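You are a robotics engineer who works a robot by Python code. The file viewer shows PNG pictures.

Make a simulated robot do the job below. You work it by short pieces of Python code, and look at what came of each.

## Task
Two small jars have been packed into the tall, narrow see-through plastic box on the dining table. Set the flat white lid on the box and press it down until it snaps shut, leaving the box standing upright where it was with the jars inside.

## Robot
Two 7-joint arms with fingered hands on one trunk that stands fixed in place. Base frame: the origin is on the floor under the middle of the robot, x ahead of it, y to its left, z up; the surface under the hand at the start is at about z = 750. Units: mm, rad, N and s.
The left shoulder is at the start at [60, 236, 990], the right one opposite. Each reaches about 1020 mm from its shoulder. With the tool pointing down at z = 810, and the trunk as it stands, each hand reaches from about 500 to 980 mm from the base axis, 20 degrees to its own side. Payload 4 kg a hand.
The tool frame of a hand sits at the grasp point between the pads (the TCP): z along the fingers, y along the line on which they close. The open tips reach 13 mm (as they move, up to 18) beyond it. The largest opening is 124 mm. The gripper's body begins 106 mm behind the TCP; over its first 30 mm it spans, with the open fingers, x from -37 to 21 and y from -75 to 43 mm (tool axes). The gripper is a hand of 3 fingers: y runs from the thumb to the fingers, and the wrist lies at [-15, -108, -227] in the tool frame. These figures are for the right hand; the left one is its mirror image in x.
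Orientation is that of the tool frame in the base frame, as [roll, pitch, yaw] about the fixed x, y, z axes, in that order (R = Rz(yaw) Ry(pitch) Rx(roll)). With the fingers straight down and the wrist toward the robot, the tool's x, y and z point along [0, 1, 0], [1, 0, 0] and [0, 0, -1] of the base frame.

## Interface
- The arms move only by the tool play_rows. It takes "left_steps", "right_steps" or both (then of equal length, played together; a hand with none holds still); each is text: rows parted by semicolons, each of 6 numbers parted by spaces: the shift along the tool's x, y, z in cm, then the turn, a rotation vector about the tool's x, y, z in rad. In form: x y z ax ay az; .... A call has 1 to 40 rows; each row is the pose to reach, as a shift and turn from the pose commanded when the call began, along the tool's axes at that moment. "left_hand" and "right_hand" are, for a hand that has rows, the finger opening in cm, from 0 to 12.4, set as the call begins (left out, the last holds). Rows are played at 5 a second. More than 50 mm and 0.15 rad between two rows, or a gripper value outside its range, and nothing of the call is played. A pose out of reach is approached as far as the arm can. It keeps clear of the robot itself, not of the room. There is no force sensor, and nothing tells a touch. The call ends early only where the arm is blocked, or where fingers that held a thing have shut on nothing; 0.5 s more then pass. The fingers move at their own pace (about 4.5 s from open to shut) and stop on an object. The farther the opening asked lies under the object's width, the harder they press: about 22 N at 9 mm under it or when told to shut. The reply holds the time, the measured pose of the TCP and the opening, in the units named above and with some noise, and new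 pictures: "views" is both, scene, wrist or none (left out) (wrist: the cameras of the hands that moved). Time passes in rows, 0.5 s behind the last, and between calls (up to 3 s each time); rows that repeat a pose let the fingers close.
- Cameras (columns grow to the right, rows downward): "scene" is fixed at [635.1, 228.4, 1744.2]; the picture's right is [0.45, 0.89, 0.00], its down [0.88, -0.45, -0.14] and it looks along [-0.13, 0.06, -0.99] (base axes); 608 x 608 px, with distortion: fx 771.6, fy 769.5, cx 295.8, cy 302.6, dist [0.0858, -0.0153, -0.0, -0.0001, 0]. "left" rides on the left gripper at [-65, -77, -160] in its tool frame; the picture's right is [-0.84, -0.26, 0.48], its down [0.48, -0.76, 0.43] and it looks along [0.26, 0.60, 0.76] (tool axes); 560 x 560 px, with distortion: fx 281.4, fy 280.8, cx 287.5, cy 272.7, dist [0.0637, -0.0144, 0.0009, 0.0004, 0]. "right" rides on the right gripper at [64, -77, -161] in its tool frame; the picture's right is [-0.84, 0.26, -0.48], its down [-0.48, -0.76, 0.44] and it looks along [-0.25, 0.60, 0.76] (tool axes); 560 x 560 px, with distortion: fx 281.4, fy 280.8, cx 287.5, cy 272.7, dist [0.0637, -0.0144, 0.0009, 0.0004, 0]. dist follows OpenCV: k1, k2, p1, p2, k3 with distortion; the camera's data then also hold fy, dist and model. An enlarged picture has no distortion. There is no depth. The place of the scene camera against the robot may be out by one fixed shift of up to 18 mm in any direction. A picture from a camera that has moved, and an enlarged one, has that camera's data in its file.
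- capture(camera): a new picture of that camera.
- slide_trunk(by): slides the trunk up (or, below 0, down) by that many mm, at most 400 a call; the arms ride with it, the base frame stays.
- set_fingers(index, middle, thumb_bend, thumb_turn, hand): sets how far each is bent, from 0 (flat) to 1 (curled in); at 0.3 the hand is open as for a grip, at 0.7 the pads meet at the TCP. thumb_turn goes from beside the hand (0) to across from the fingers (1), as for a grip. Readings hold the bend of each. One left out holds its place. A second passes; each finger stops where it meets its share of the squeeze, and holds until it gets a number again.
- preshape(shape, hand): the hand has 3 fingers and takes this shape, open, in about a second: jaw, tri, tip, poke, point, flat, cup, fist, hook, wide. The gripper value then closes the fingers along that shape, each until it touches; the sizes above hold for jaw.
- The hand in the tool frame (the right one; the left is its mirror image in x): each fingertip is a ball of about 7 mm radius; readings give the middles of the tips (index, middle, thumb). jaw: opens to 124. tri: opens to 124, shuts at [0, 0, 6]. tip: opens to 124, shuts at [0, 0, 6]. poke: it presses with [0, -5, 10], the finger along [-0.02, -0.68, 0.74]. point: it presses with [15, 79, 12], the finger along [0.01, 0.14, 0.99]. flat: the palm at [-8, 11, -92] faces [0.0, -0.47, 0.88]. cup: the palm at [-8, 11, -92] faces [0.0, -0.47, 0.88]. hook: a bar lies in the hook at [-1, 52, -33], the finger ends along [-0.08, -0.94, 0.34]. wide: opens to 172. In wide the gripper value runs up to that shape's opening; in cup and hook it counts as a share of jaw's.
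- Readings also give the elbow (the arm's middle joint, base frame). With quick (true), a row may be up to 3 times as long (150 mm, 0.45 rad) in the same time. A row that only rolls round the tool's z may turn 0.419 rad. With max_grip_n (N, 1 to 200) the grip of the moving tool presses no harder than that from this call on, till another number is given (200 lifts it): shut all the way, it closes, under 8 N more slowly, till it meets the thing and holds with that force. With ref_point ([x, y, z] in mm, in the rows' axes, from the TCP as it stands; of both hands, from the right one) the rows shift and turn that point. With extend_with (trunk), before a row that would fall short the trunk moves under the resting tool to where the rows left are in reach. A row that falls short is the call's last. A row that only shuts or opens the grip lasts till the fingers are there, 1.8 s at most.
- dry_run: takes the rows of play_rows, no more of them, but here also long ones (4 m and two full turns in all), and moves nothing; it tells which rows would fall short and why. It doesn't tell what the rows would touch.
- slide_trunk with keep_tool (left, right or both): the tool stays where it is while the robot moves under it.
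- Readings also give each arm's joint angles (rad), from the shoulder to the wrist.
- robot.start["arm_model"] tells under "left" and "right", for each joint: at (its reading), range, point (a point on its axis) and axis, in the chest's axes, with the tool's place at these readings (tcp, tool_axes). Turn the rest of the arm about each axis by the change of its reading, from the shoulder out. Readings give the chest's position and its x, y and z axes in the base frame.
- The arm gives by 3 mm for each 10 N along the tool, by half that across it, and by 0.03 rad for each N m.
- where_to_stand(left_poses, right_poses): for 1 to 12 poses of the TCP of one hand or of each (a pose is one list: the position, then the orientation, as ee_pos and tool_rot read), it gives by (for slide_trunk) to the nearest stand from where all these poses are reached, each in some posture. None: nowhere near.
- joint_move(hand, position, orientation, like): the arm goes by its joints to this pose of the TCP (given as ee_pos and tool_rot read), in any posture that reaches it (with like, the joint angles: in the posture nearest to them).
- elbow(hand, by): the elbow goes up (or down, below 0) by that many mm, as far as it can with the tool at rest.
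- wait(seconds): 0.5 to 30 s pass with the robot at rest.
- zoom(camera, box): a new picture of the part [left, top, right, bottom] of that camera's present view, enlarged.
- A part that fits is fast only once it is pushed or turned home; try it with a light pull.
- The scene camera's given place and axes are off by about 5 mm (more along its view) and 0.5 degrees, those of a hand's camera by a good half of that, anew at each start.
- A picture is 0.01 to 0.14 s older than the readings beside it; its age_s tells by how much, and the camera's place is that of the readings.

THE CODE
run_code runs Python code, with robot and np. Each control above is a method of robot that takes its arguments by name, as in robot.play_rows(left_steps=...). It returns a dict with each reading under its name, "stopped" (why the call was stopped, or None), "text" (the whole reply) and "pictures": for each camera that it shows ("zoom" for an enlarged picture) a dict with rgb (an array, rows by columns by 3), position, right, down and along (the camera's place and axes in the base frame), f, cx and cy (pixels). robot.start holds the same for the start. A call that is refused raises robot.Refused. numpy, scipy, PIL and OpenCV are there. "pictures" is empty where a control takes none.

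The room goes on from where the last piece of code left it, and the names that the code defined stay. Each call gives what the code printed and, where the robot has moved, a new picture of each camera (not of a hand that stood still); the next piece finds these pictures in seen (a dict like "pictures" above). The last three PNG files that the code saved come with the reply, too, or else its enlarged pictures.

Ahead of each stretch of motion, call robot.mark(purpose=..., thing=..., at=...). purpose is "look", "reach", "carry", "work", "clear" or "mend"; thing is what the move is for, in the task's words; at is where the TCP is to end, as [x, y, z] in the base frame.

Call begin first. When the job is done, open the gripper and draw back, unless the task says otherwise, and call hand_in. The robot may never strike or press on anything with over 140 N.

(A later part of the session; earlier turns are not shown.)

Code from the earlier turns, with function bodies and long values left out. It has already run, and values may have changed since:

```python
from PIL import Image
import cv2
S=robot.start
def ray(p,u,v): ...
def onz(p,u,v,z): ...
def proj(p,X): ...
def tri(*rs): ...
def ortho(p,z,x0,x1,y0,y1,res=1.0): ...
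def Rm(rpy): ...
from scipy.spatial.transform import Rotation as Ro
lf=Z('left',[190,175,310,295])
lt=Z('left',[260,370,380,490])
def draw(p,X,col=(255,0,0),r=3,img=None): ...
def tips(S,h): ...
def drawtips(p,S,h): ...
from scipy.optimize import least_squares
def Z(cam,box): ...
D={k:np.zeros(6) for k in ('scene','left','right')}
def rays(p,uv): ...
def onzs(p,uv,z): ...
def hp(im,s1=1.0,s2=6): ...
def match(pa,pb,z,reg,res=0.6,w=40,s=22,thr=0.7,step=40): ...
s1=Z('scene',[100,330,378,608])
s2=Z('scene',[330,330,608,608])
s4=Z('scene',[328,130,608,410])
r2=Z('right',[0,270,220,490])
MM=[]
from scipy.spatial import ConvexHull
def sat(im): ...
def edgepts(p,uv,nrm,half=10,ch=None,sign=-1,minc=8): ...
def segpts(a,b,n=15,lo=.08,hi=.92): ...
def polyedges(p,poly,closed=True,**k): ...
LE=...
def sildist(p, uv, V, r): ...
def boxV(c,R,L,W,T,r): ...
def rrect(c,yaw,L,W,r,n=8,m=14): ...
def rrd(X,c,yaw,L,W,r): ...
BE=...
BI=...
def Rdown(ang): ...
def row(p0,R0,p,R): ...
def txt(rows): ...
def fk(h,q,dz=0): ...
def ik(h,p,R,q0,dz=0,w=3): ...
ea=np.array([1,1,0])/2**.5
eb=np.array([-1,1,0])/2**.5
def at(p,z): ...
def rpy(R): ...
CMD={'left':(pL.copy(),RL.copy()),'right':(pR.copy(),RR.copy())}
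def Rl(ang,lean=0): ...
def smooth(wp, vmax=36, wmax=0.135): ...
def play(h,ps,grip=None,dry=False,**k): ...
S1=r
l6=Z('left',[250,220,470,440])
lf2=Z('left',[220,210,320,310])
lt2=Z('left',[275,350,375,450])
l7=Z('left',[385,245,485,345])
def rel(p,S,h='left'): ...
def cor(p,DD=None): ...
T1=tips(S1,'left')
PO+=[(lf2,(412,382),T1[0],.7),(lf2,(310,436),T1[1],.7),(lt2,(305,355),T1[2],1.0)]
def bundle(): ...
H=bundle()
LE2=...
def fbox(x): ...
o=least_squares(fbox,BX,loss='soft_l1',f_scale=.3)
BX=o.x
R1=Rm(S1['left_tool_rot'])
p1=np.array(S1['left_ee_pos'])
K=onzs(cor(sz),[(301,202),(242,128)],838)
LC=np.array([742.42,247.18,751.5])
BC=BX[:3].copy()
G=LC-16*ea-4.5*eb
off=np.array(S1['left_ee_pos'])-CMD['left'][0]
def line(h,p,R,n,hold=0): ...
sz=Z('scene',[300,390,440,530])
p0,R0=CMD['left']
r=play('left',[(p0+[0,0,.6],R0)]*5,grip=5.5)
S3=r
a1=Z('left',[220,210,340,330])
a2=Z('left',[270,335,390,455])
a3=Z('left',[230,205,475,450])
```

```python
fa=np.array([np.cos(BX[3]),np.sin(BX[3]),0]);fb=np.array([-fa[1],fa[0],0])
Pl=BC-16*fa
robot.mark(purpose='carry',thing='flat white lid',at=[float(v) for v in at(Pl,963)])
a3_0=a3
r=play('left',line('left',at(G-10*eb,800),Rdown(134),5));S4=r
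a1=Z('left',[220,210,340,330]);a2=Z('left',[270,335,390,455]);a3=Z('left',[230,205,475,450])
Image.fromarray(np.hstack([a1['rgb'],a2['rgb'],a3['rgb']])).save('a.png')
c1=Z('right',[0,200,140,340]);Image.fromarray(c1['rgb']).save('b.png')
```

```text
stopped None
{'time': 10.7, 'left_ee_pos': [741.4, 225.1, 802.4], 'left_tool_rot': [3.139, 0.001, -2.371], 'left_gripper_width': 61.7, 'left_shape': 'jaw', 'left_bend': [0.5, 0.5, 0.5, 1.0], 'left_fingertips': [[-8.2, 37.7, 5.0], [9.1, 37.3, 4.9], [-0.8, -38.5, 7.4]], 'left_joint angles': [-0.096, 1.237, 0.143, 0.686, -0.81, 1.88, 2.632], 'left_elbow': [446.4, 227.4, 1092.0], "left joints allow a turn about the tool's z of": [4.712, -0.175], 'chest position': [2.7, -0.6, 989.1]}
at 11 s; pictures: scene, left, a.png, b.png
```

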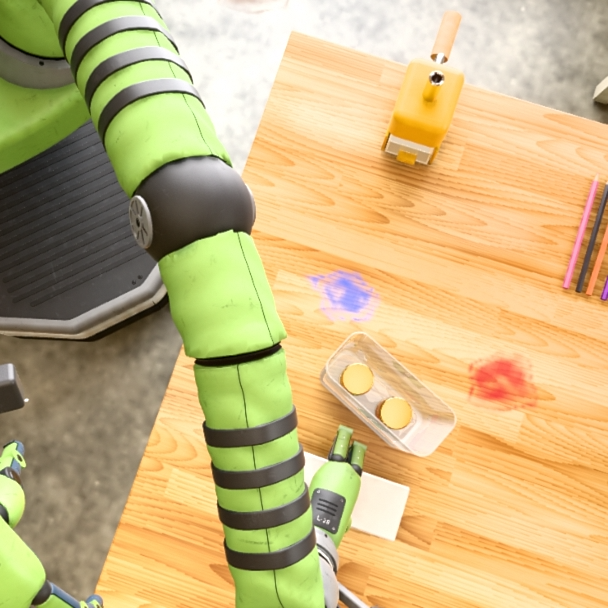

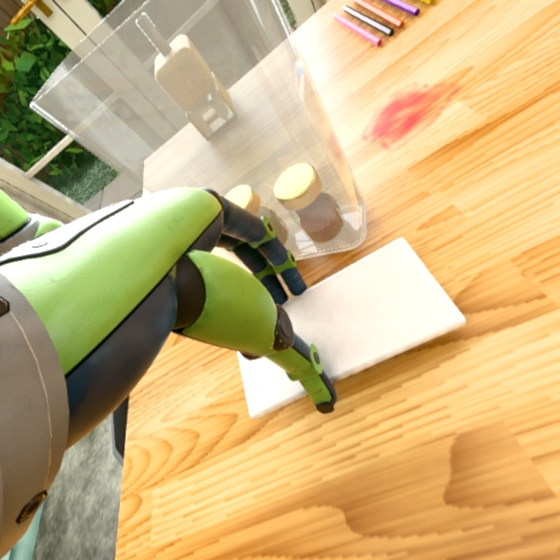

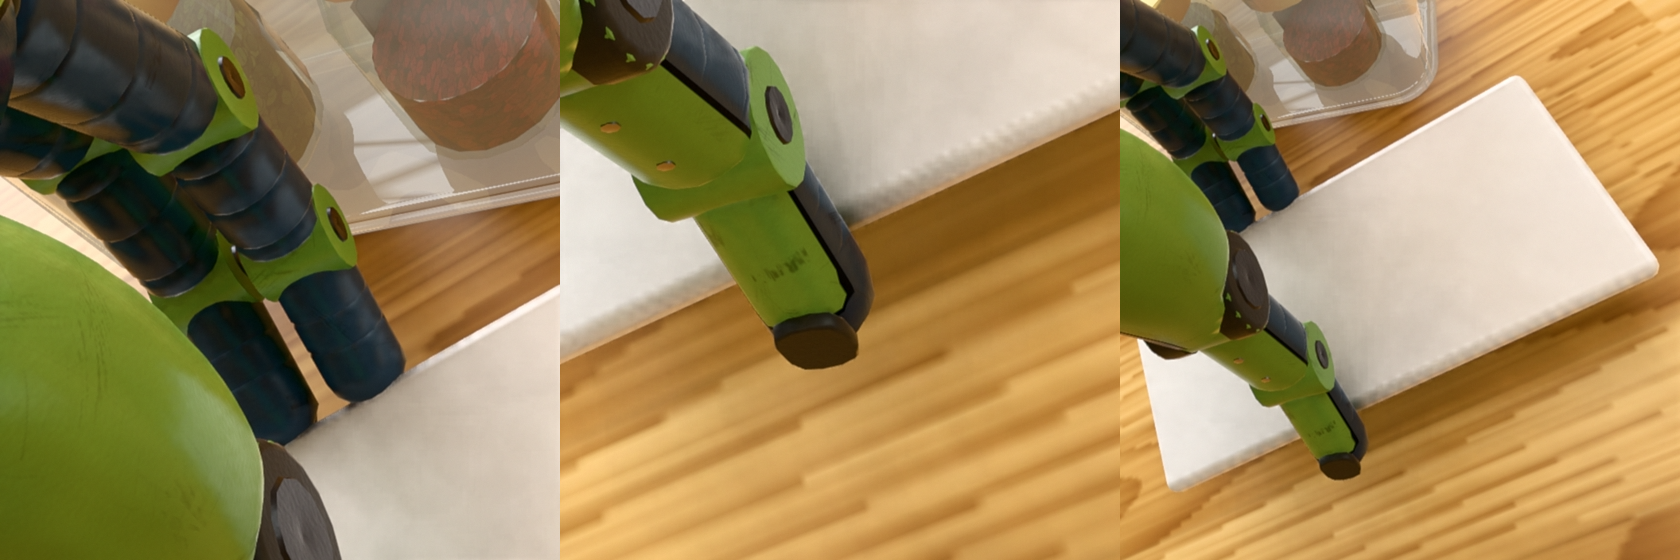

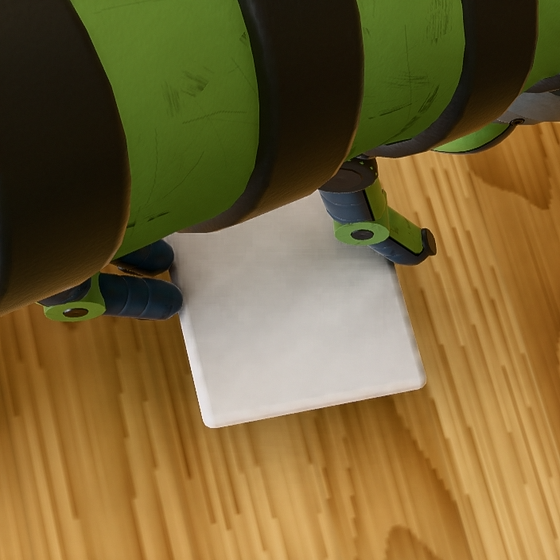

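```python
LD=(146.55,66.2,7.0,2.3)
def lid_outline(p,c,R):
    V=boxV(c,R,*LD);sph=np.random.RandomState(0).randn(400,3);sph*=LD[3]/np.linalg.norm(sph,axis=1,keepdims=True)
    uv=proj(p,(V[:,None]+sph).reshape(-1,3));h=uv[ConvexHull(uv).vertices];P=[];N=[]
    for a,b in zip(h,np.roll(h,-1,0)):
        L=np.linalg.norm(b-a)
        if L>40:
            u,n=segpts(a,b,int(L/10),.04,.96);n=n*np.sign(n[0]@(a-h.mean(0)));P.append(u);N.append(n)
    return np.vstack(P),np.vstack(N)
def lid_edges(p,c,R,half=8,minc=6):
    P,N=lid_outline(cor(p),c,R);out=[];I=p['rgb'].astype(int);n=I.shape[0]
    for u,nn in zip(P,N):
        e=edgepts(p,[u],[nn],half,minc=minc)
        if not len(e): continue
        i=np.clip((e[0]-5*nn).round().astype(int),0,n-1);o=np.clip((e[0]+6*nn).round().astype(int),0,n-1)
        ci=I[i[1],i[0]];co=I[o[1],o[0]]
        if ci.min()>110 and ci[0]-ci[2]<75 and co[0]-co[2]>35 and co[0]>co[1]+12: out.append(e[0])
    return np.array(out)
def fit_lid(pics,c,R,extra=(),halfs=(12,5)):
    for half in halfs:
        E=[(p,lid_edges(p,c,R,half)) for p in pics];E=[e for e in E if len(e[1])]+list(extra)
        def f(x): return np.concatenate([sildist(cor(p),uv,boxV(c+x[:3],Ro.from_rotvec(x[3:]/100).as_matrix()@R,*LD),LD[3]) for p,uv in E]+[x*.01])
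        o=least_squares(f,np.zeros(6),loss='soft_l1',f_scale=.2);c=c+o.x[:3];R=Ro.from_rotvec(o.x[3:]/100).as_matrix()@R
    print('n',[len(e[1]) for e in E],'rms',o.fun.std().round(2),'c',c,'rpy',np.degrees(rpy(R)))
    return c,R,E
def pose(S,h='left'): return np.array(S[h+'_ee_pos']),Rm(S[h+'_tool_rot'])
sz=Z('scene',[290,420,430,560])
p4,R4=pose(S4);c0=p4+16*ea-[0,0,11];R0=Rm([0,0,np.radians(44)])
for pics in ([a3],[sz,c1],[a3,sz,c1]):
    c,R,E=fit_lid(pics,c0,R0);print('in tool',(c-p4)@R4,(R4.T@R)[:,2])
Lt=(c-p4)@R4;LRt=R4.T@R
p3,R3=pose(S3);c_,R_,_=fit_lid([a3_0],LC-4.5*eb,Rm([0,0,np.pi/4]));print((c_-p3)@R3)
Image.fromarray(np.hstack([draw(cor(p),boxV(c,R,*LD[:3],0),r=2)[:560] for p in pics])).save('a.png')
```

```text
n [102] rms 0.02 c [752.33 238.53 788.57] rpy [ 3.22 -0.18 44.87]
in tool [-17.19   1.99  13.85] [ 0.   -0.05 -1.  ]
n [72, 43] rms 0.37 c [754.29 237.56 787.26] rpy [ 3.55 -0.01 45.41]
in tool [-17.91  -0.08  15.15] [-0.   -0.06 -1.  ]
n [92, 72, 32] rms 0.42 c [752.92 237.36 791.51] rpy [ 0.29 -0.82 44.86]
in tool [-16.8    0.74  10.91] [ 0.01 -0.   -1.  ]
n [91] rms 0.02 c [743.91 244.66 752.06] rpy [ 0.34 -0.01 45.97]
[-15.49   0.91  10.51]
at 11 s; pictures: a.png
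```

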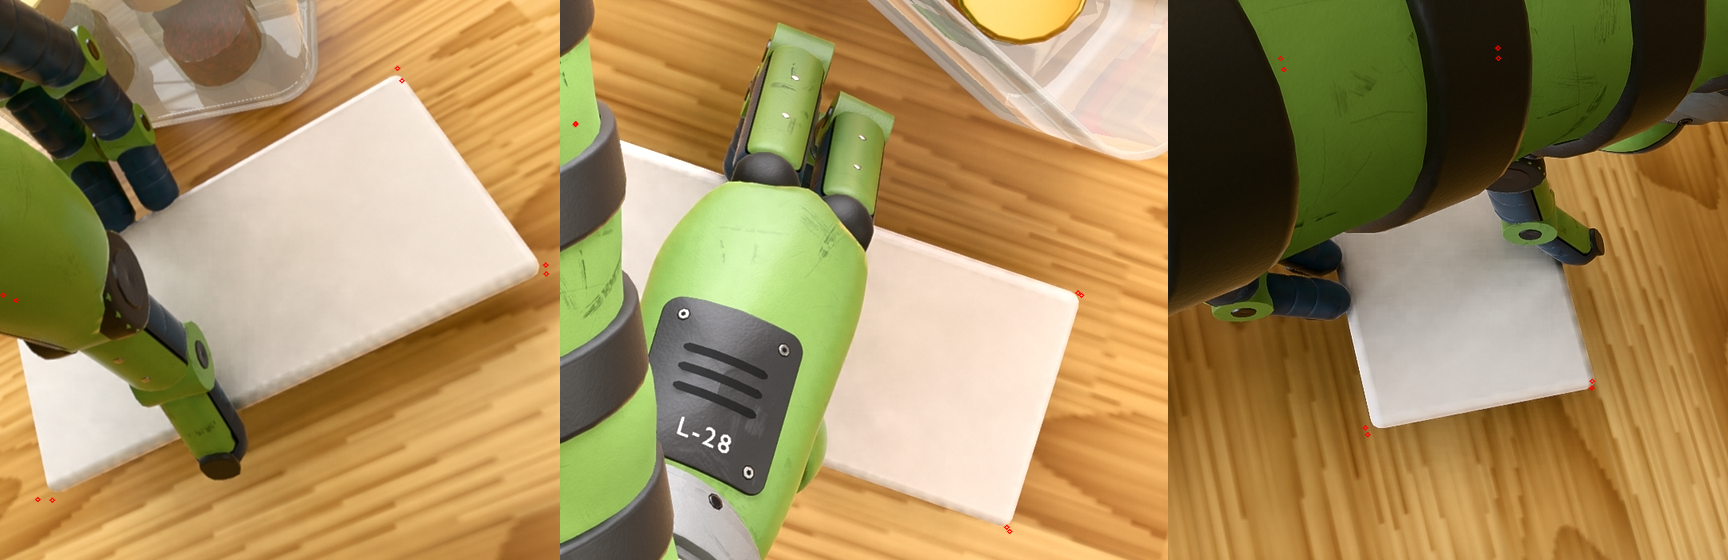

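```python
r=robot.wait(seconds=1.0);S5=r;print({k:v for k,v in r.items() if k.startswith('left')})
a3b=Z('left',[230,205,475,450]);p5,R5=pose(S5)
c,R,E=fit_lid([a3b],c0,R0);print('in tool',(c-p5)@R5,(R5.T@R)[:,2])
c1b=Z('right',[20,225,120,325]);szb=Z('scene',[290,420,430,560])
for pics in ([c1b,szb],):
    c2,R2,E=fit_lid(pics,c,R);print('in tool',(c2-p5)@R5,(R5.T@R2)[:,2])
ims=[]
for p,e in E:
    im=np.ascontiguousarray(p['rgb']).copy()
    for u in lid_outline(cor(p),c,R)[0]: cv2.circle(im,tuple(map(int,u.round())),1,(255,0,0),-1)
    ims.append(im[:560])
Image.fromarray(np.hstack(ims+[Z('left',[385,260,480,355])['rgb']])).save('a.png')
```

```text
{'left_ee_pos': [741.4, 225.2, 802.4], 'left_tool_rot': [3.139, 0.001, -2.371], 'left_gripper_width': 53.4, 'left_shape': 'jaw', 'left_bend': [0.53, 0.52, 0.53, 1.0], 'left_fingertips': [[-8.2, 33.0, 5.8], [9.3, 35.4, 5.3], [0.0, -34.0, 6.9]], 'left_joint angles': [-0.096, 1.237, 0.143, 0.686, -0.812, 1.881, 2.632], 'left_elbow': [446.4, 227.4, 1092.0]}
n [8] rms 0.02 c [751.01 231.99 790.52] rpy [-0.96  0.43 49.66]
in tool [-11.61  -1.85  11.89] [-0.01  0.02 -1.  ]
n [20] rms 0.03 c [751.16 232.22 794.15] rpy [-0.58 -1.03 49.75]
in tool [-11.88  -1.78   8.26] [ 0.02  0.01 -1.  ]
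at 12 s; pictures: scene, left, a.png
```

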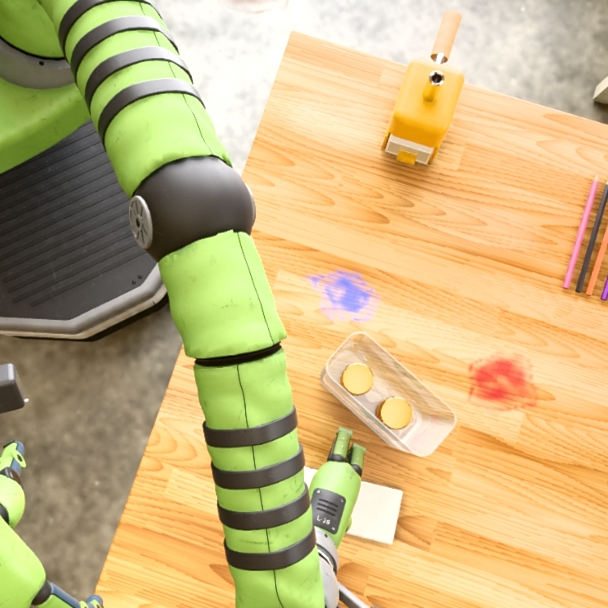

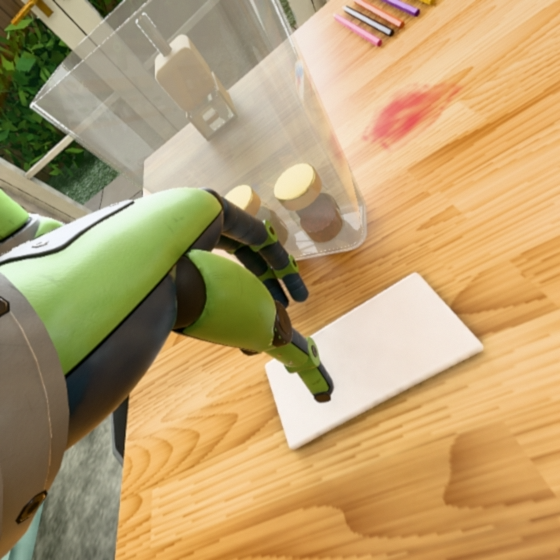

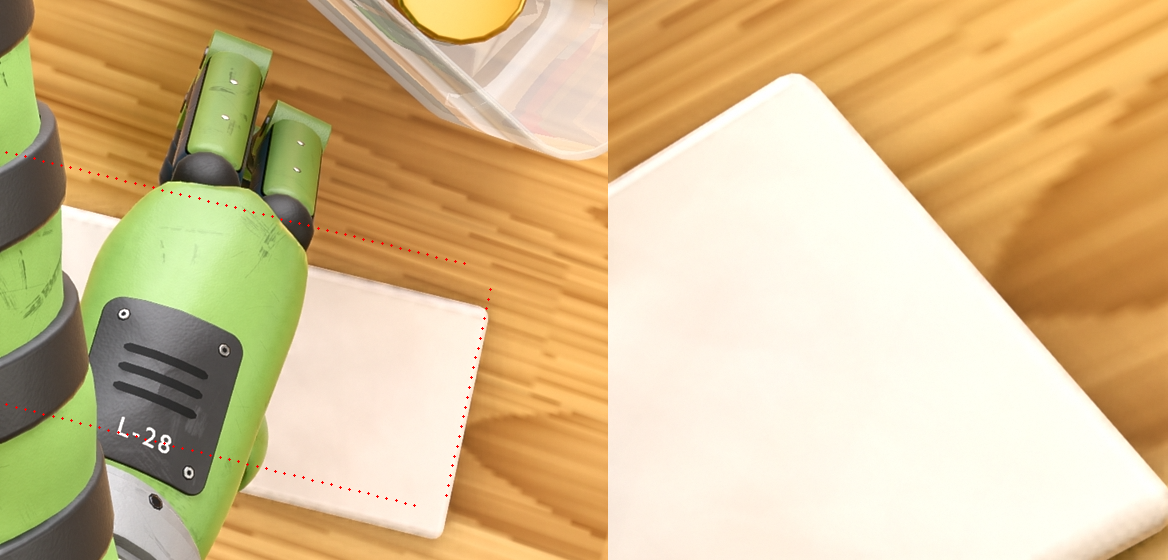

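```python
m1=Z('left',[250,235,495,480])
pl=dict(seen['left']);pl['cam']='left'
Q=onzs(cor(pl),[(416,272),(485,349),(292,448)],752);print(Q)
d=Q[1]-Q[2];c,R,E=fit_lid([m1],(Q[0]+Q[2])/2,Rm([0,0,np.arctan2(d[1],d[0])]))
c_,R_,E=fit_lid([szb,c1b],c,R)
LC2,LR2=c,R
def intool(p,uv,S,xx):
    pp,RR_=pose(S);o_,d_=ray(cor(p),*uv);o_=(o_-pp)@RR_;d_=d_@RR_;return o_+d_*(xx-o_[0])/d_[0]
print('IP 124',intool(lt,(331,276),S,-9.2),'80',intool(lt2,(257,131),S1,-9.2),'62',intool(a2,(219,113),S4,-9.2), intool(c1,(361,234),S4,9.2))
print('MCP 124',intool(lt,(160,40),S,-11))
print('DIP 62',intool(a1,(338,222),S4,-16.5),'mid DIP',intool(c1,(74,313),S4,19))
t1=Z('left',[260,325,355,420]);t2=Z('right',[60,215,135,290]);t3=Z('right',[0,235,75,310])
Image.fromarray(np.hstack([drawtips(cor(p),S5,'left') for p in (t1,t2,t3)])).save('a.png')
```

```text
[[785.85 306.81 752.  ]
 [836.29 263.88 752.  ]
 [741.92 154.53 752.  ]]
n [116] rms 0.03 c [763.88 229.92 751.5 ] rpy [ 0.18  0.02 49.78]
n [64, 68] rms 0.34 c [763.96 227.73 760.98] rpy [ 4.59 -4.3  50.87]
IP 124 [ -9.2  -59.54 -22.13] 80 [ -9.2  -30.91  -8.98] 62 [ -9.2  -20.13  -4.25] [  9.2  -23.12 -22.47]
MCP 124 [-11.   -40.83 -51.1 ]
DIP 62 [-16.5   56.78  -3.98] mid DIP [ 19.    55.82 -12.29]
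at 12 s; pictures: a.png
```

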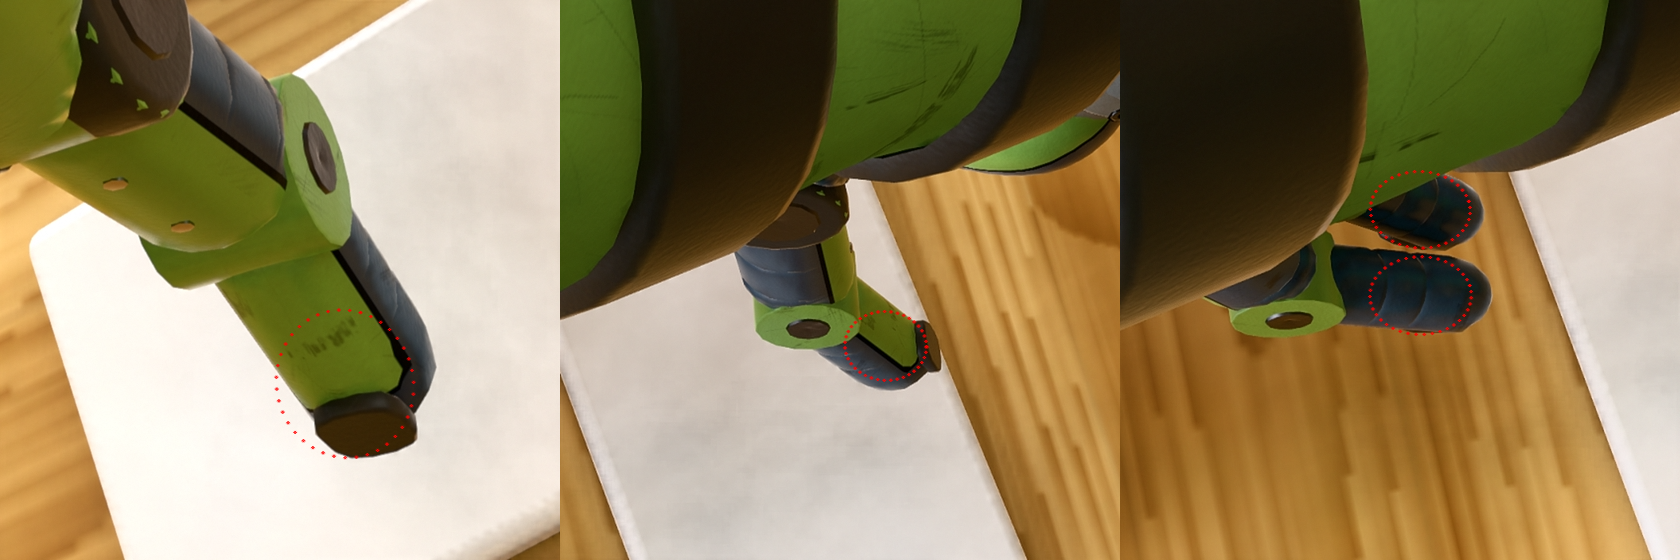

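```python
ly=rpy(LR2)[2];ea=np.array([np.cos(ly),np.sin(ly),0]);eb=np.array([-ea[1],ea[0],0])
G=LC2+26*eb-3*ea
robot.mark(purpose='mend',thing='flat white lid',at=[float(v) for v in at(G,760)])
r=robot.set_fingers(index=.62,middle=.62,thumb_bend=.3,hand='left');S6=r
print({k:v for k,v in r.items() if k.startswith('left')})
t1=Z('left',[230,235,475,480]);t2=Z('right',[20,200,160,340]);sz=Z('scene',[290,400,430,540])
Image.fromarray(np.hstack([drawtips(cor(p),S6,'left')[:560] for p in (t1,t2,sz)])).save('a.png')
```

```text
{'left_ee_pos': [741.4, 225.2, 802.4], 'left_tool_rot': [3.139, 0.001, -2.371], 'left_gripper_width': 68.8, 'left_shape': 'fingers', 'left_bend': [0.61, 0.62, 0.33, 1.0], 'left_fingertips': [[-7.3, 19.6, 5.2], [9.0, 20.7, 4.5], [4.0, -63.2, 3.8]], 'left_joint angles': [-0.096, 1.237, 0.143, 0.686, -0.812, 1.881, 2.632], 'left_elbow': [446.4, 227.4, 1092.0]}
at 13 s; pictures: scene, left, a.png
```

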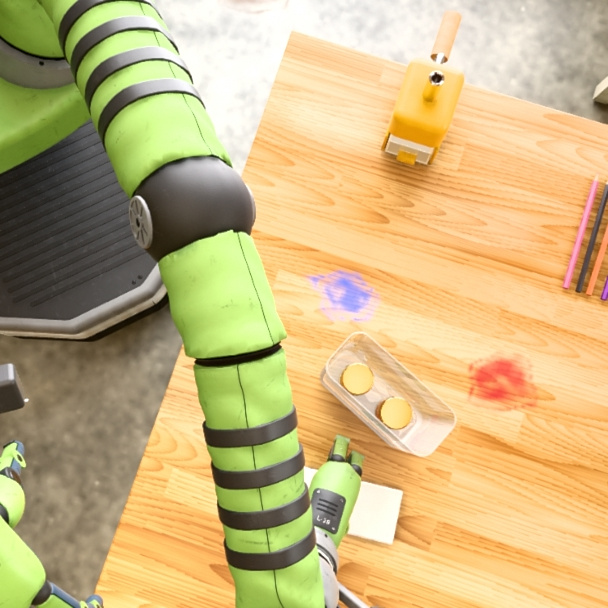

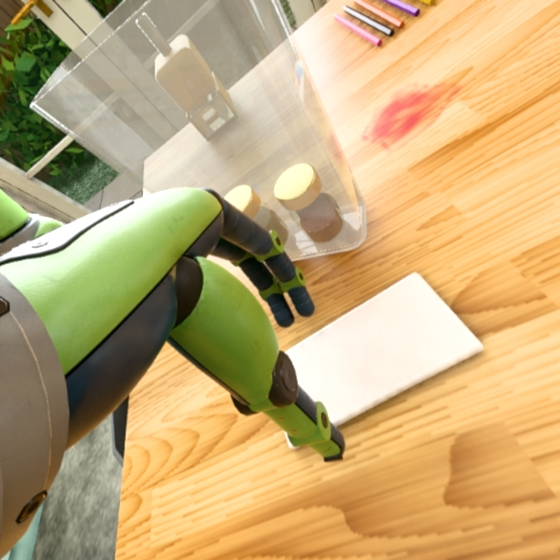

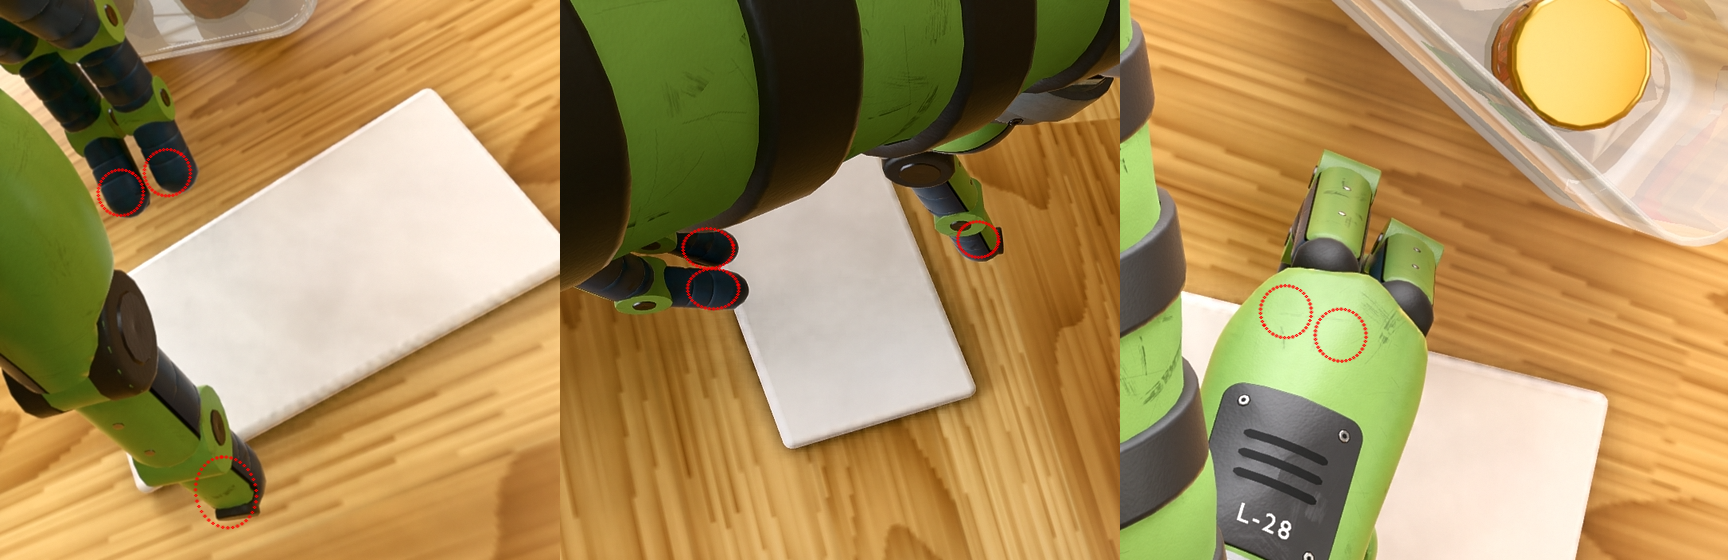

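```python
p6,R6=pose(S6)
K=(onzs(cor(sz),[(262,171),(324,246)],835)-p6)@R6;print(K)
off=p6-CMD['left'][0];Roff=R6@CMD['left'][1].T;print(off,Ro.from_matrix(Roff).as_rotvec())
def Rt(ang,t): return Rdown(ang)@Ro.from_rotvec([t,0,0]).as_matrix()
Rg=Rt(np.degrees(ly)+90-.7,-.03)
print((np.array([[0,20,5],[0,-69,2.3]])@Rg.T)[:,2])
G=LC2+25.5*eb
print('knuckle clearance',rrd(at(G,760)+K@Rg.T,BX[:3],*BX[3:7]))
ps=line('left',at(G,774)-off,Roff.T@Rg,5)
t=play('left',ps+[(at(G,758)-off,Roff.T@Rg)],dry=True);print(t)
if t.startswith('every') and rrd(at(G,760)+K@Rg.T,BX[:3],*BX[3:7]).min()>4:
    r=play('left',ps,max_grip_n=7);S7=r
    t1=Z('left',[230,235,475,480]);t2=Z('right',[20,200,160,340]);sz=Z('scene',[290,400,430,540])
    Image.fromarray(np.hstack([drawtips(cor(p),S7,'left')[:560] for p in (t1,t2,sz)])).save('a.png')
```

```text
[[ -1.17  65.81 -32.43]
 [-22.92  52.59 -32.44]]
[ 0.04 -0.41  2.4 ] [0. 0. 0.]
[-4.4  -4.37]
knuckle clearance [13.81 15.27]
every row is in reach
left fingertips at the last pose, as now bent (base frame): [[735.0, 266.0, 753.0], [724.0, 253.0, 753.0], [790.0, 201.0, 751.0]]
stopped None
{'time': 14.3, 'left_ee_pos': [744.6, 245.9, 773.7], 'left_tool_rot': [3.114, -0.002, -2.291], 'left_gripper_width': 74.4, 'left_shape': 'fingers', 'left_bend': [0.61, 0.62, 0.31, 1.0], 'left_fingertips': [[-7.3, 19.6, 5.2], [9.0, 20.7, 4.5], [5.1, -68.6, 2.3]], 'left_joint angles': [-0.068, 1.332, 0.12, 0.545, -0.796, 1.927, 2.632], 'left_elbow': [454.7, 226.1, 1051.2], "left joints allow a turn about the tool's z of": [4.712, 0.0], 'chest position': [2.8, -0.5, 989.1]}
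at 14 s; pictures: scene, left, a.png
```

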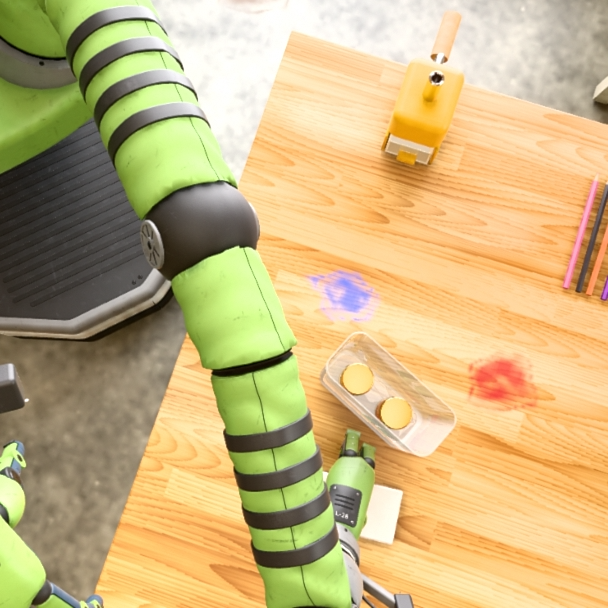

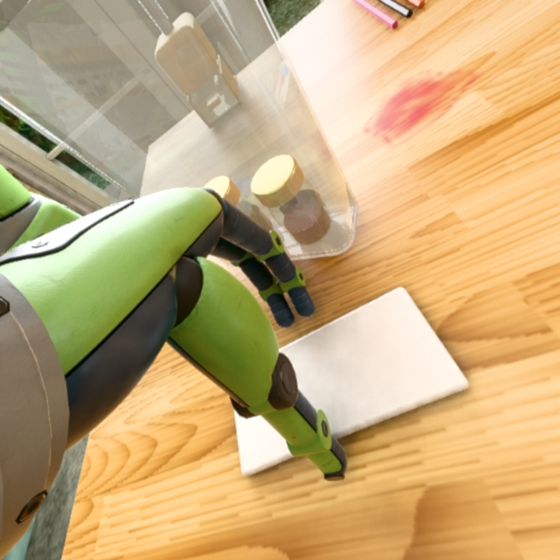

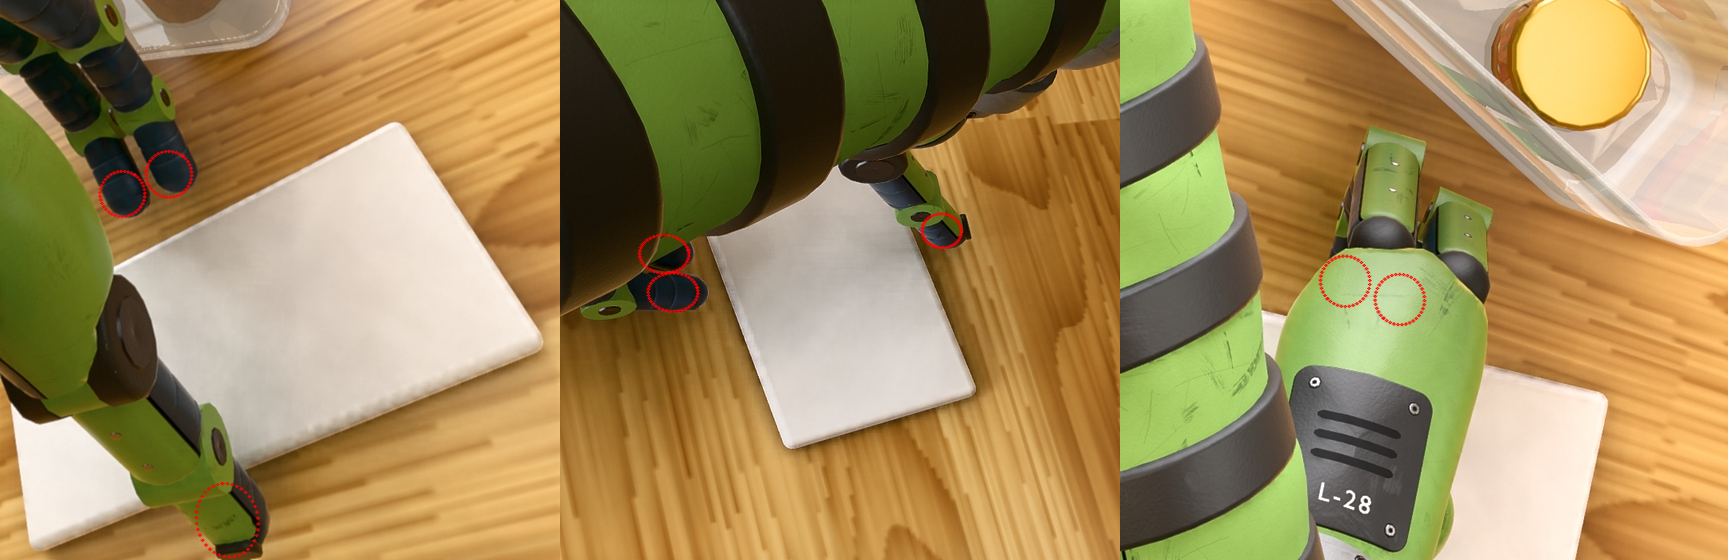

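```python
p7,R7=pose(S7)
c,R,E=fit_lid([t1],LC2,LR2)
TT=(tips(S7,'left')-c)@R;print(TT)
shift=-((TT[0,1]+TT[1,1])/2+TT[2,1])/2+1.0
tgt=at(p7+shift*eb-(TT[:,0].mean())*ea,757.3);off=p7-CMD['left'][0];print(tgt,off)
r=play('left',line('left',tgt-off,CMD['left'][1],4));S8=r
t1=Z('left',[225,240,475,490]);t2=Z('right',[20,200,160,340])
c,R,E=fit_lid([t1],LC2,LR2);print((tips(S8,'left')-c)@R)
Image.fromarray(np.hstack([drawtips(cor(p),S8,'left')[:560] for p in (t1,t2)])).save('a.png')
```

```text
n [105] rms 0.03 c [764.26 230.28 752.44] rpy [ 0.16  0.02 49.85]
[[  6.93  44.73  16.47]
 [ -9.34  46.13  17.22]
 [ -7.18 -43.25  17.2 ]]
[746.73 248.28 757.3 ] [ 0.23 -0.9   2.1 ]
stopped None
{'time': 15.3, 'left_ee_pos': [746.7, 248.8, 760.9], 'left_tool_rot': [3.11, 0.001, -2.287], 'left_gripper_width': 73.1, 'left_shape': 'fingers', 'left_bend': [0.63, 0.62, 0.32, 1.0], 'left_fingertips': [[-7.6, 18.6, 5.7], [8.5, 18.9, 4.2], [5.1, -68.6, 2.3]], 'left_joint angles': [-0.063, 1.361, 0.11, 0.511, -0.799, 1.923, 2.623], 'left_elbow': [455.9, 222.3, 1039.5], "left joints allow a turn about the tool's z of": [4.538, 0.0], 'chest position': [2.5, -0.7, 989.2]}
n [89] rms 0.02 c [763.09 229.43 751.22] rpy [ 0.06  0.12 49.82]
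[[ 12.09  43.68   4.56]
 [ -4.01  44.17   6.02]
 [ -1.9  -43.39   5.25]]
at 15 s; pictures: scene, left, a.png
```

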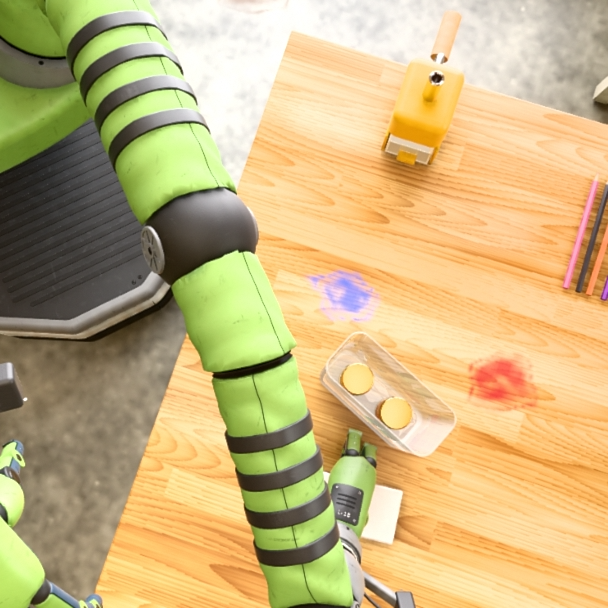

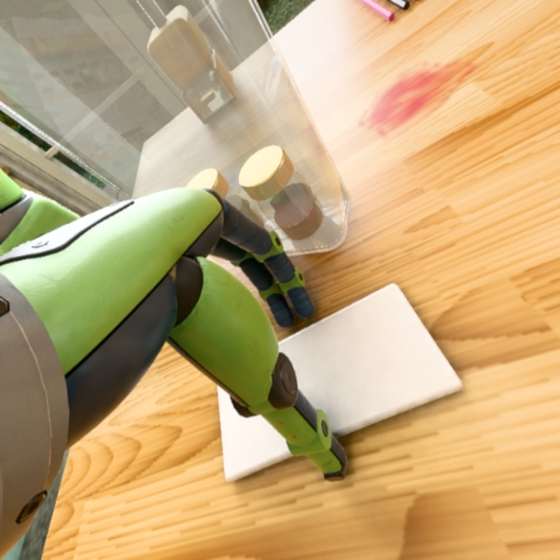

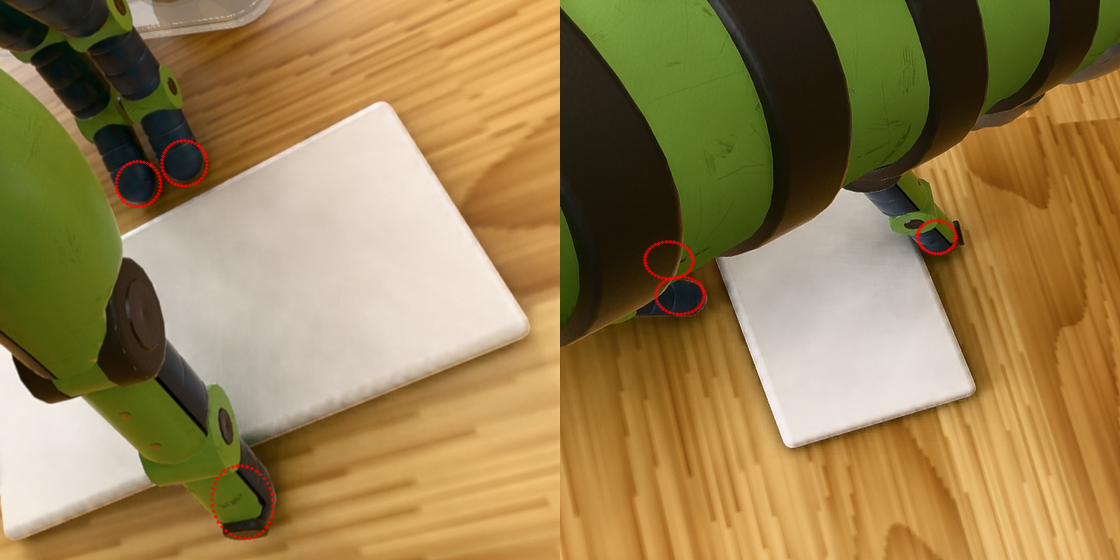

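```python
p0,R0=CMD['left']
r=play('left',[(p0+[0,0,2.4]+1.5*eb,R0)],max_grip_n=7)
r=robot.set_fingers(index=.72,middle=.72,hand='left');S9=r
print({k:v for k,v in r.items() if k.startswith('left')})
t1=Z('left',[220,245,470,495]);t2=Z('right',[20,220,140,340]);t3=Z('left',[280,400,375,495])
c,R,E=fit_lid([t1],LC2,LR2);print((tips(S9,'left')-c)@R)
p9,R9=pose(S9);print((c-p9)@R9,(R9.T@R)[:,2])
Image.fromarray(np.hstack([p['rgb'] for p in (t1,t2,t3)])).save('a.png')
```

```text
stopped None
{'time': 16.0, 'left_ee_pos': [745.3, 249.7, 761.6], 'left_tool_rot': [3.111, -0.001, -2.289], 'left_gripper_width': 73.1, 'left_shape': 'fingers', 'left_bend': [0.64, 0.63, 0.32, 1.0], 'left_fingertips': [[-7.5, 17.9, 3.9], [8.8, 18.6, 4.4], [4.8, -69.7, 1.8]], 'left_joint angles': [-0.061, 1.353, 0.11, 0.531, -0.798, 1.916, 2.627], 'left_elbow': [454.4, 225.3, 1045.2], "left joints allow a turn about the tool's z of": [4.538, 0.0], 'chest position': [2.8, -0.6, 988.9]}
{'left_ee_pos': [745.4, 250.1, 761.9], 'left_tool_rot': [3.111, -0.003, -2.289], 'left_gripper_width': 70.8, 'left_shape': 'fingers', 'left_bend': [0.65, 0.63, 0.32, 1.0], 'left_fingertips': [[-9.0, 15.3, 4.4], [8.2, 17.7, 4.5], [5.5, -68.9, 2.6]], 'left_joint angles': [-0.059, 1.354, 0.11, 0.525, -0.798, 1.918, 2.623], 'left_elbow': [456.3, 227.3, 1044.5]}
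n [94] rms 0.02 c [763.   230.95 750.25] rpy [ 0.26  0.11 49.77]
[[ 12.47  41.12   7.54]
 [ -4.69  43.79   7.52]
 [ -3.38 -42.86   7.15]]
[  2.8  -26.19  10.87] [ 0.    0.03 -1.  ]
at 17 s; pictures: scene, a.png
```

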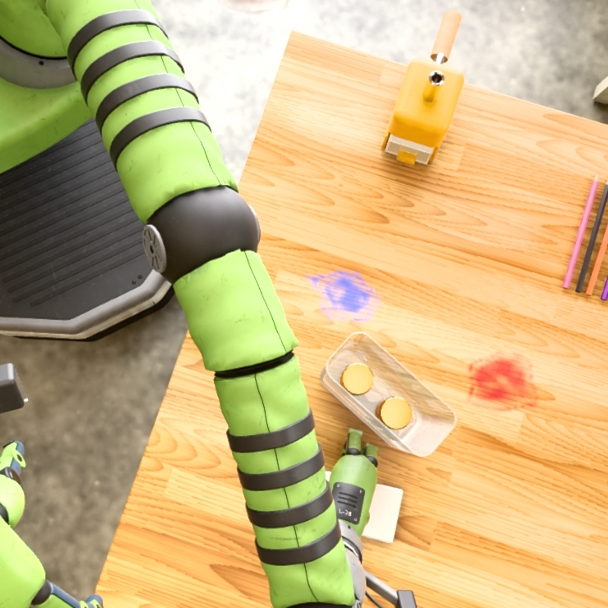

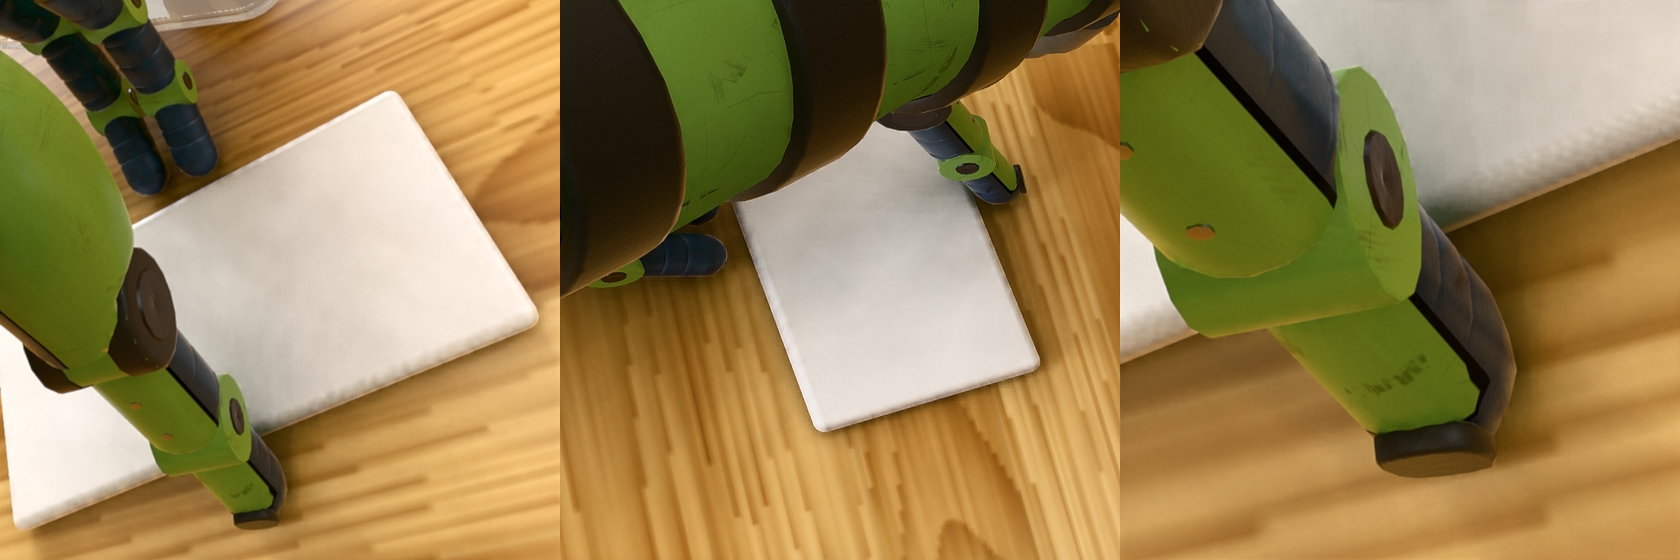

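```python
def relocate(pics_left,refs,reg,verbose=True):
    # rigid correction (base frame) of the left camera's present pose from the table grain
    M=[]
    for pb in pics_left:
        for pa in refs:
            m=match(pa,pb,H,reg,res=.5,w=32,s=14,step=32)
            if len(m): M.append((onzs(cor(pa),[x[0] for x in m],H),rays(cor(pb),[x[1] for x in m])))
    X=np.vstack([m[0] for m in M]);dd=np.vstack([m[1] for m in M]);o0=cor(pics_left[0])['position']
    def f(x):
        d=dd@Ro.from_rotvec(x[3:]/1000).as_matrix().T;o=o0+x[:3]
        return np.r_[(o+d*((H-o[2])/d[:,2:3])-X)[:,:2].ravel()/.15,x[:3]/2,x[3:]/3]
    o=least_squares(f,np.zeros(6),loss='soft_l1')
    if verbose: print('reloc',len(X),o.x,(o.fun[:-6].std()*.15).round(3))
    return o.x
def fixp(p,x):
    q=cor(p);q['position']=q['position']+x[:3];R=Ro.from_rotvec(x[3:]/1000).as_matrix()
    for k in('right','down','along'): q[k]=R@q[k]
    q['cam']='none';return q
D['none']=np.zeros(6)
x=relocate([Z('left',[350,80,560,290]),Z('left',[340,340,560,560]),Z('left',[80,380,260,560])],[s1,s2,s4,r2],(550,1000,0,650))
q1=fixp(t1,x);c,R,E=fit_lid([q1],LC2,LR2);LC2,LR2=c,R
t4=Z('left',[255,260,350,355]);t5=Z('right',[30,250,75,295]);t6=Z('right',[90,235,135,280])
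Image.fromarray(np.hstack([drawtips(fixp(t4,x),S9,'left'),drawtips(cor(t5),S9,'left'),drawtips(cor(t6),S9,'left')])).save('a.png')
for p,s in ((lf,S),(lf2,S1),(a3_0,S3),(a3,S4),(m1,S5),(t1,S9)): print(rel(cor(p),s)[0])
```

```text
reloc 96 [ 0.93 -0.74  1.73  0.02 -2.3   0.37] 0.122
n [94] rms 0.02 c [764.32 230.19 751.77] rpy [ 0.16  0.03 49.79]
[ -61.56  -78.83 -163.86]
[ -61.66  -78.54 -162.94]
[ -60.95  -78.6  -164.54]
[ -62.69  -77.3  -162.44]
[ -62.62  -77.38 -162.44]
[ -62.73  -77.47 -161.59]
at 17 s; pictures: a.png
```

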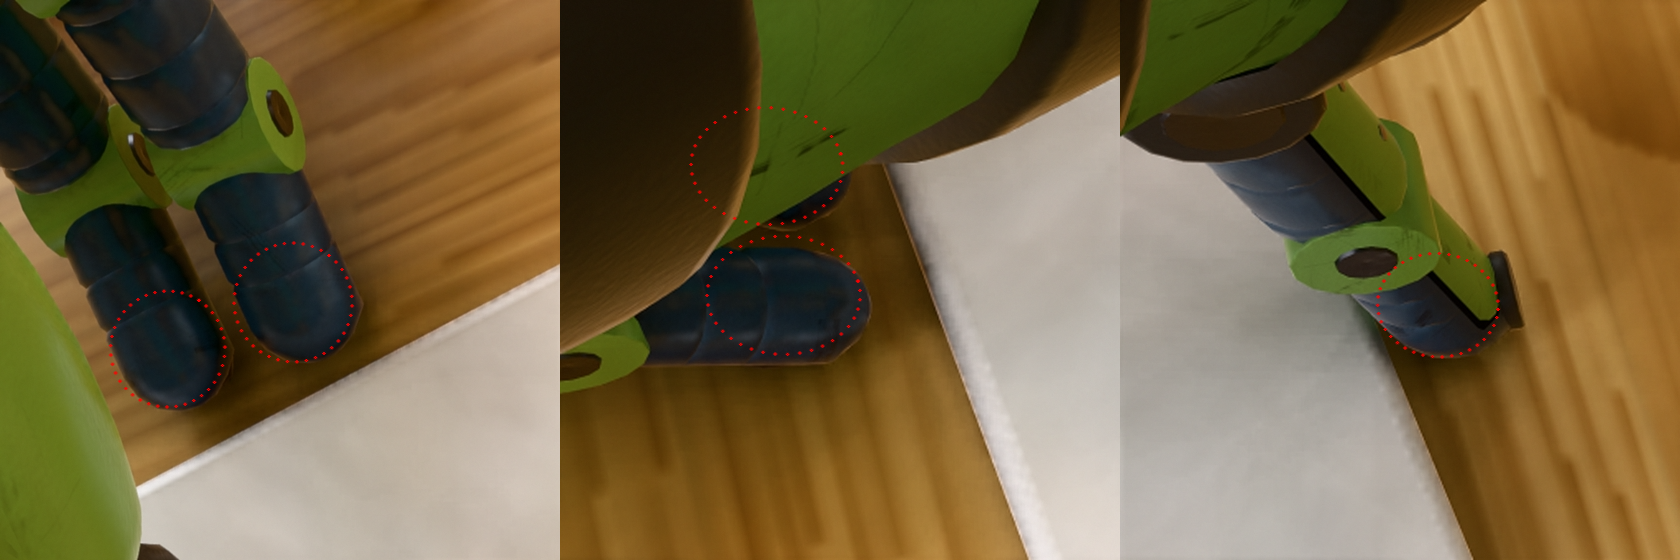

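```python
p0,R0=CMD['left'];piv=np.array([0,15,12.])
Rn=R0@Ro.from_rotvec([-.042,0,0]).as_matrix();pn=p0+R0@piv-Rn@piv+[0,0,1.9]
t=play('left',[(pn,Rn)],dry=True);print(t)
def gripcheck(S,save=True):
    x=relocate([Z('left',[350,80,560,290]),Z('left',[340,340,560,560]),Z('left',[80,380,260,560])],[s1,s2,s4,r2],(550,1000,0,650))
    t1=Z('left',[215,245,470,500]);q1=fixp(t1,x);p,Rr=pose(S)
    c,R,E=fit_lid([q1],p+Rr@Lt,Rr@LRt);print('tips in lid',(tips(S,'left')-c)@R);print('lid in tool',(c-p)@Rr,(Rr.T@R)[:,2])
    M=np.array([q1['right'],q1['down'],q1['along']]);print('lid in cam',M@(c-q1['position']),np.degrees(rpy(M@R)))
    if save: Image.fromarray(np.hstack([p['rgb'] for p in (t1,Z('left',[255,270,350,365]),Z('right',[25,215,135,325]))])).save('a.png')
    return c,R
Lt=(LC2-p9)@R9;LRt=R9.T@LR2
if t.startswith('every'):
    r=play('left',line('left',pn,Rn,2),max_grip_n=8)
    r=robot.set_fingers(index=.72,middle=.72,hand='left');S10=r
    print({k:v for k,v in r.items() if k.startswith('left')})
    p,Rr=pose(r);Lt=(LC2-p)@Rr;LRt=Rr.T@LR2
    c,R=gripcheck(r)
```

```text
every row is in reach
left fingertips at the last pose, as now bent (base frame): [[740.0, 267.0, 757.0], [726.0, 255.0, 757.0], [794.0, 200.0, 754.0]]
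stopped None
{'time': 18.1, 'left_ee_pos': [746.2, 250.5, 763.2], 'left_tool_rot': [3.072, 0.002, -2.289], 'left_gripper_width': 69.5, 'left_shape': 'fingers', 'left_bend': [0.65, 0.62, 0.32, 1.0], 'left_fingertips': [[-9.2, 14.9, 3.2], [8.6, 19.4, 5.7], [5.4, -68.2, 1.0]], 'left_joint angles': [-0.08, 1.454, 0.084, 0.332, -0.824, 2.012, 2.543], 'left_elbow': [458.5, 204.9, 1008.2], "left joints allow a turn about the tool's z of": [4.538, 0.0], 'chest position': [3.0, -0.5, 988.9]}
{'left_ee_pos': [747.4, 248.8, 761.4], 'left_tool_rot': [3.077, 0.001, -2.287], 'left_gripper_width': 66.1, 'left_shape': 'fingers', 'left_bend': [0.71, 0.71, 0.29, 1.0], 'left_fingertips': [[-6.7, 7.5, 3.3], [9.0, 5.5, 2.0], [5.1, -72.4, -0.2]], 'left_joint angles': [-0.079, 1.449, 0.086, 0.346, -0.82, 2.005, 2.553], 'left_elbow': [456.3, 205.8, 1011.9]}
reloc 91 [ 1.1  -2.31  0.27  0.58 -1.45 -2.93] 0.086
n [30] rms 0.1 c [763.21 228.87 759.98] rpy [ 0.04 -6.64 50.18]
tips in lid [[ 11.81  32.46  -2.79]
 [ -3.7   30.71   0.17]
 [ -1.79 -47.23  -2.84]]
lid in tool [  4.65 -25.05  -0.21] [ 0.11  0.06 -0.99]
lid in cam [  8.65  61.56 173.59] [136.68  18.96 -35.57]
at 19 s; pictures: scene, left, a.png
```

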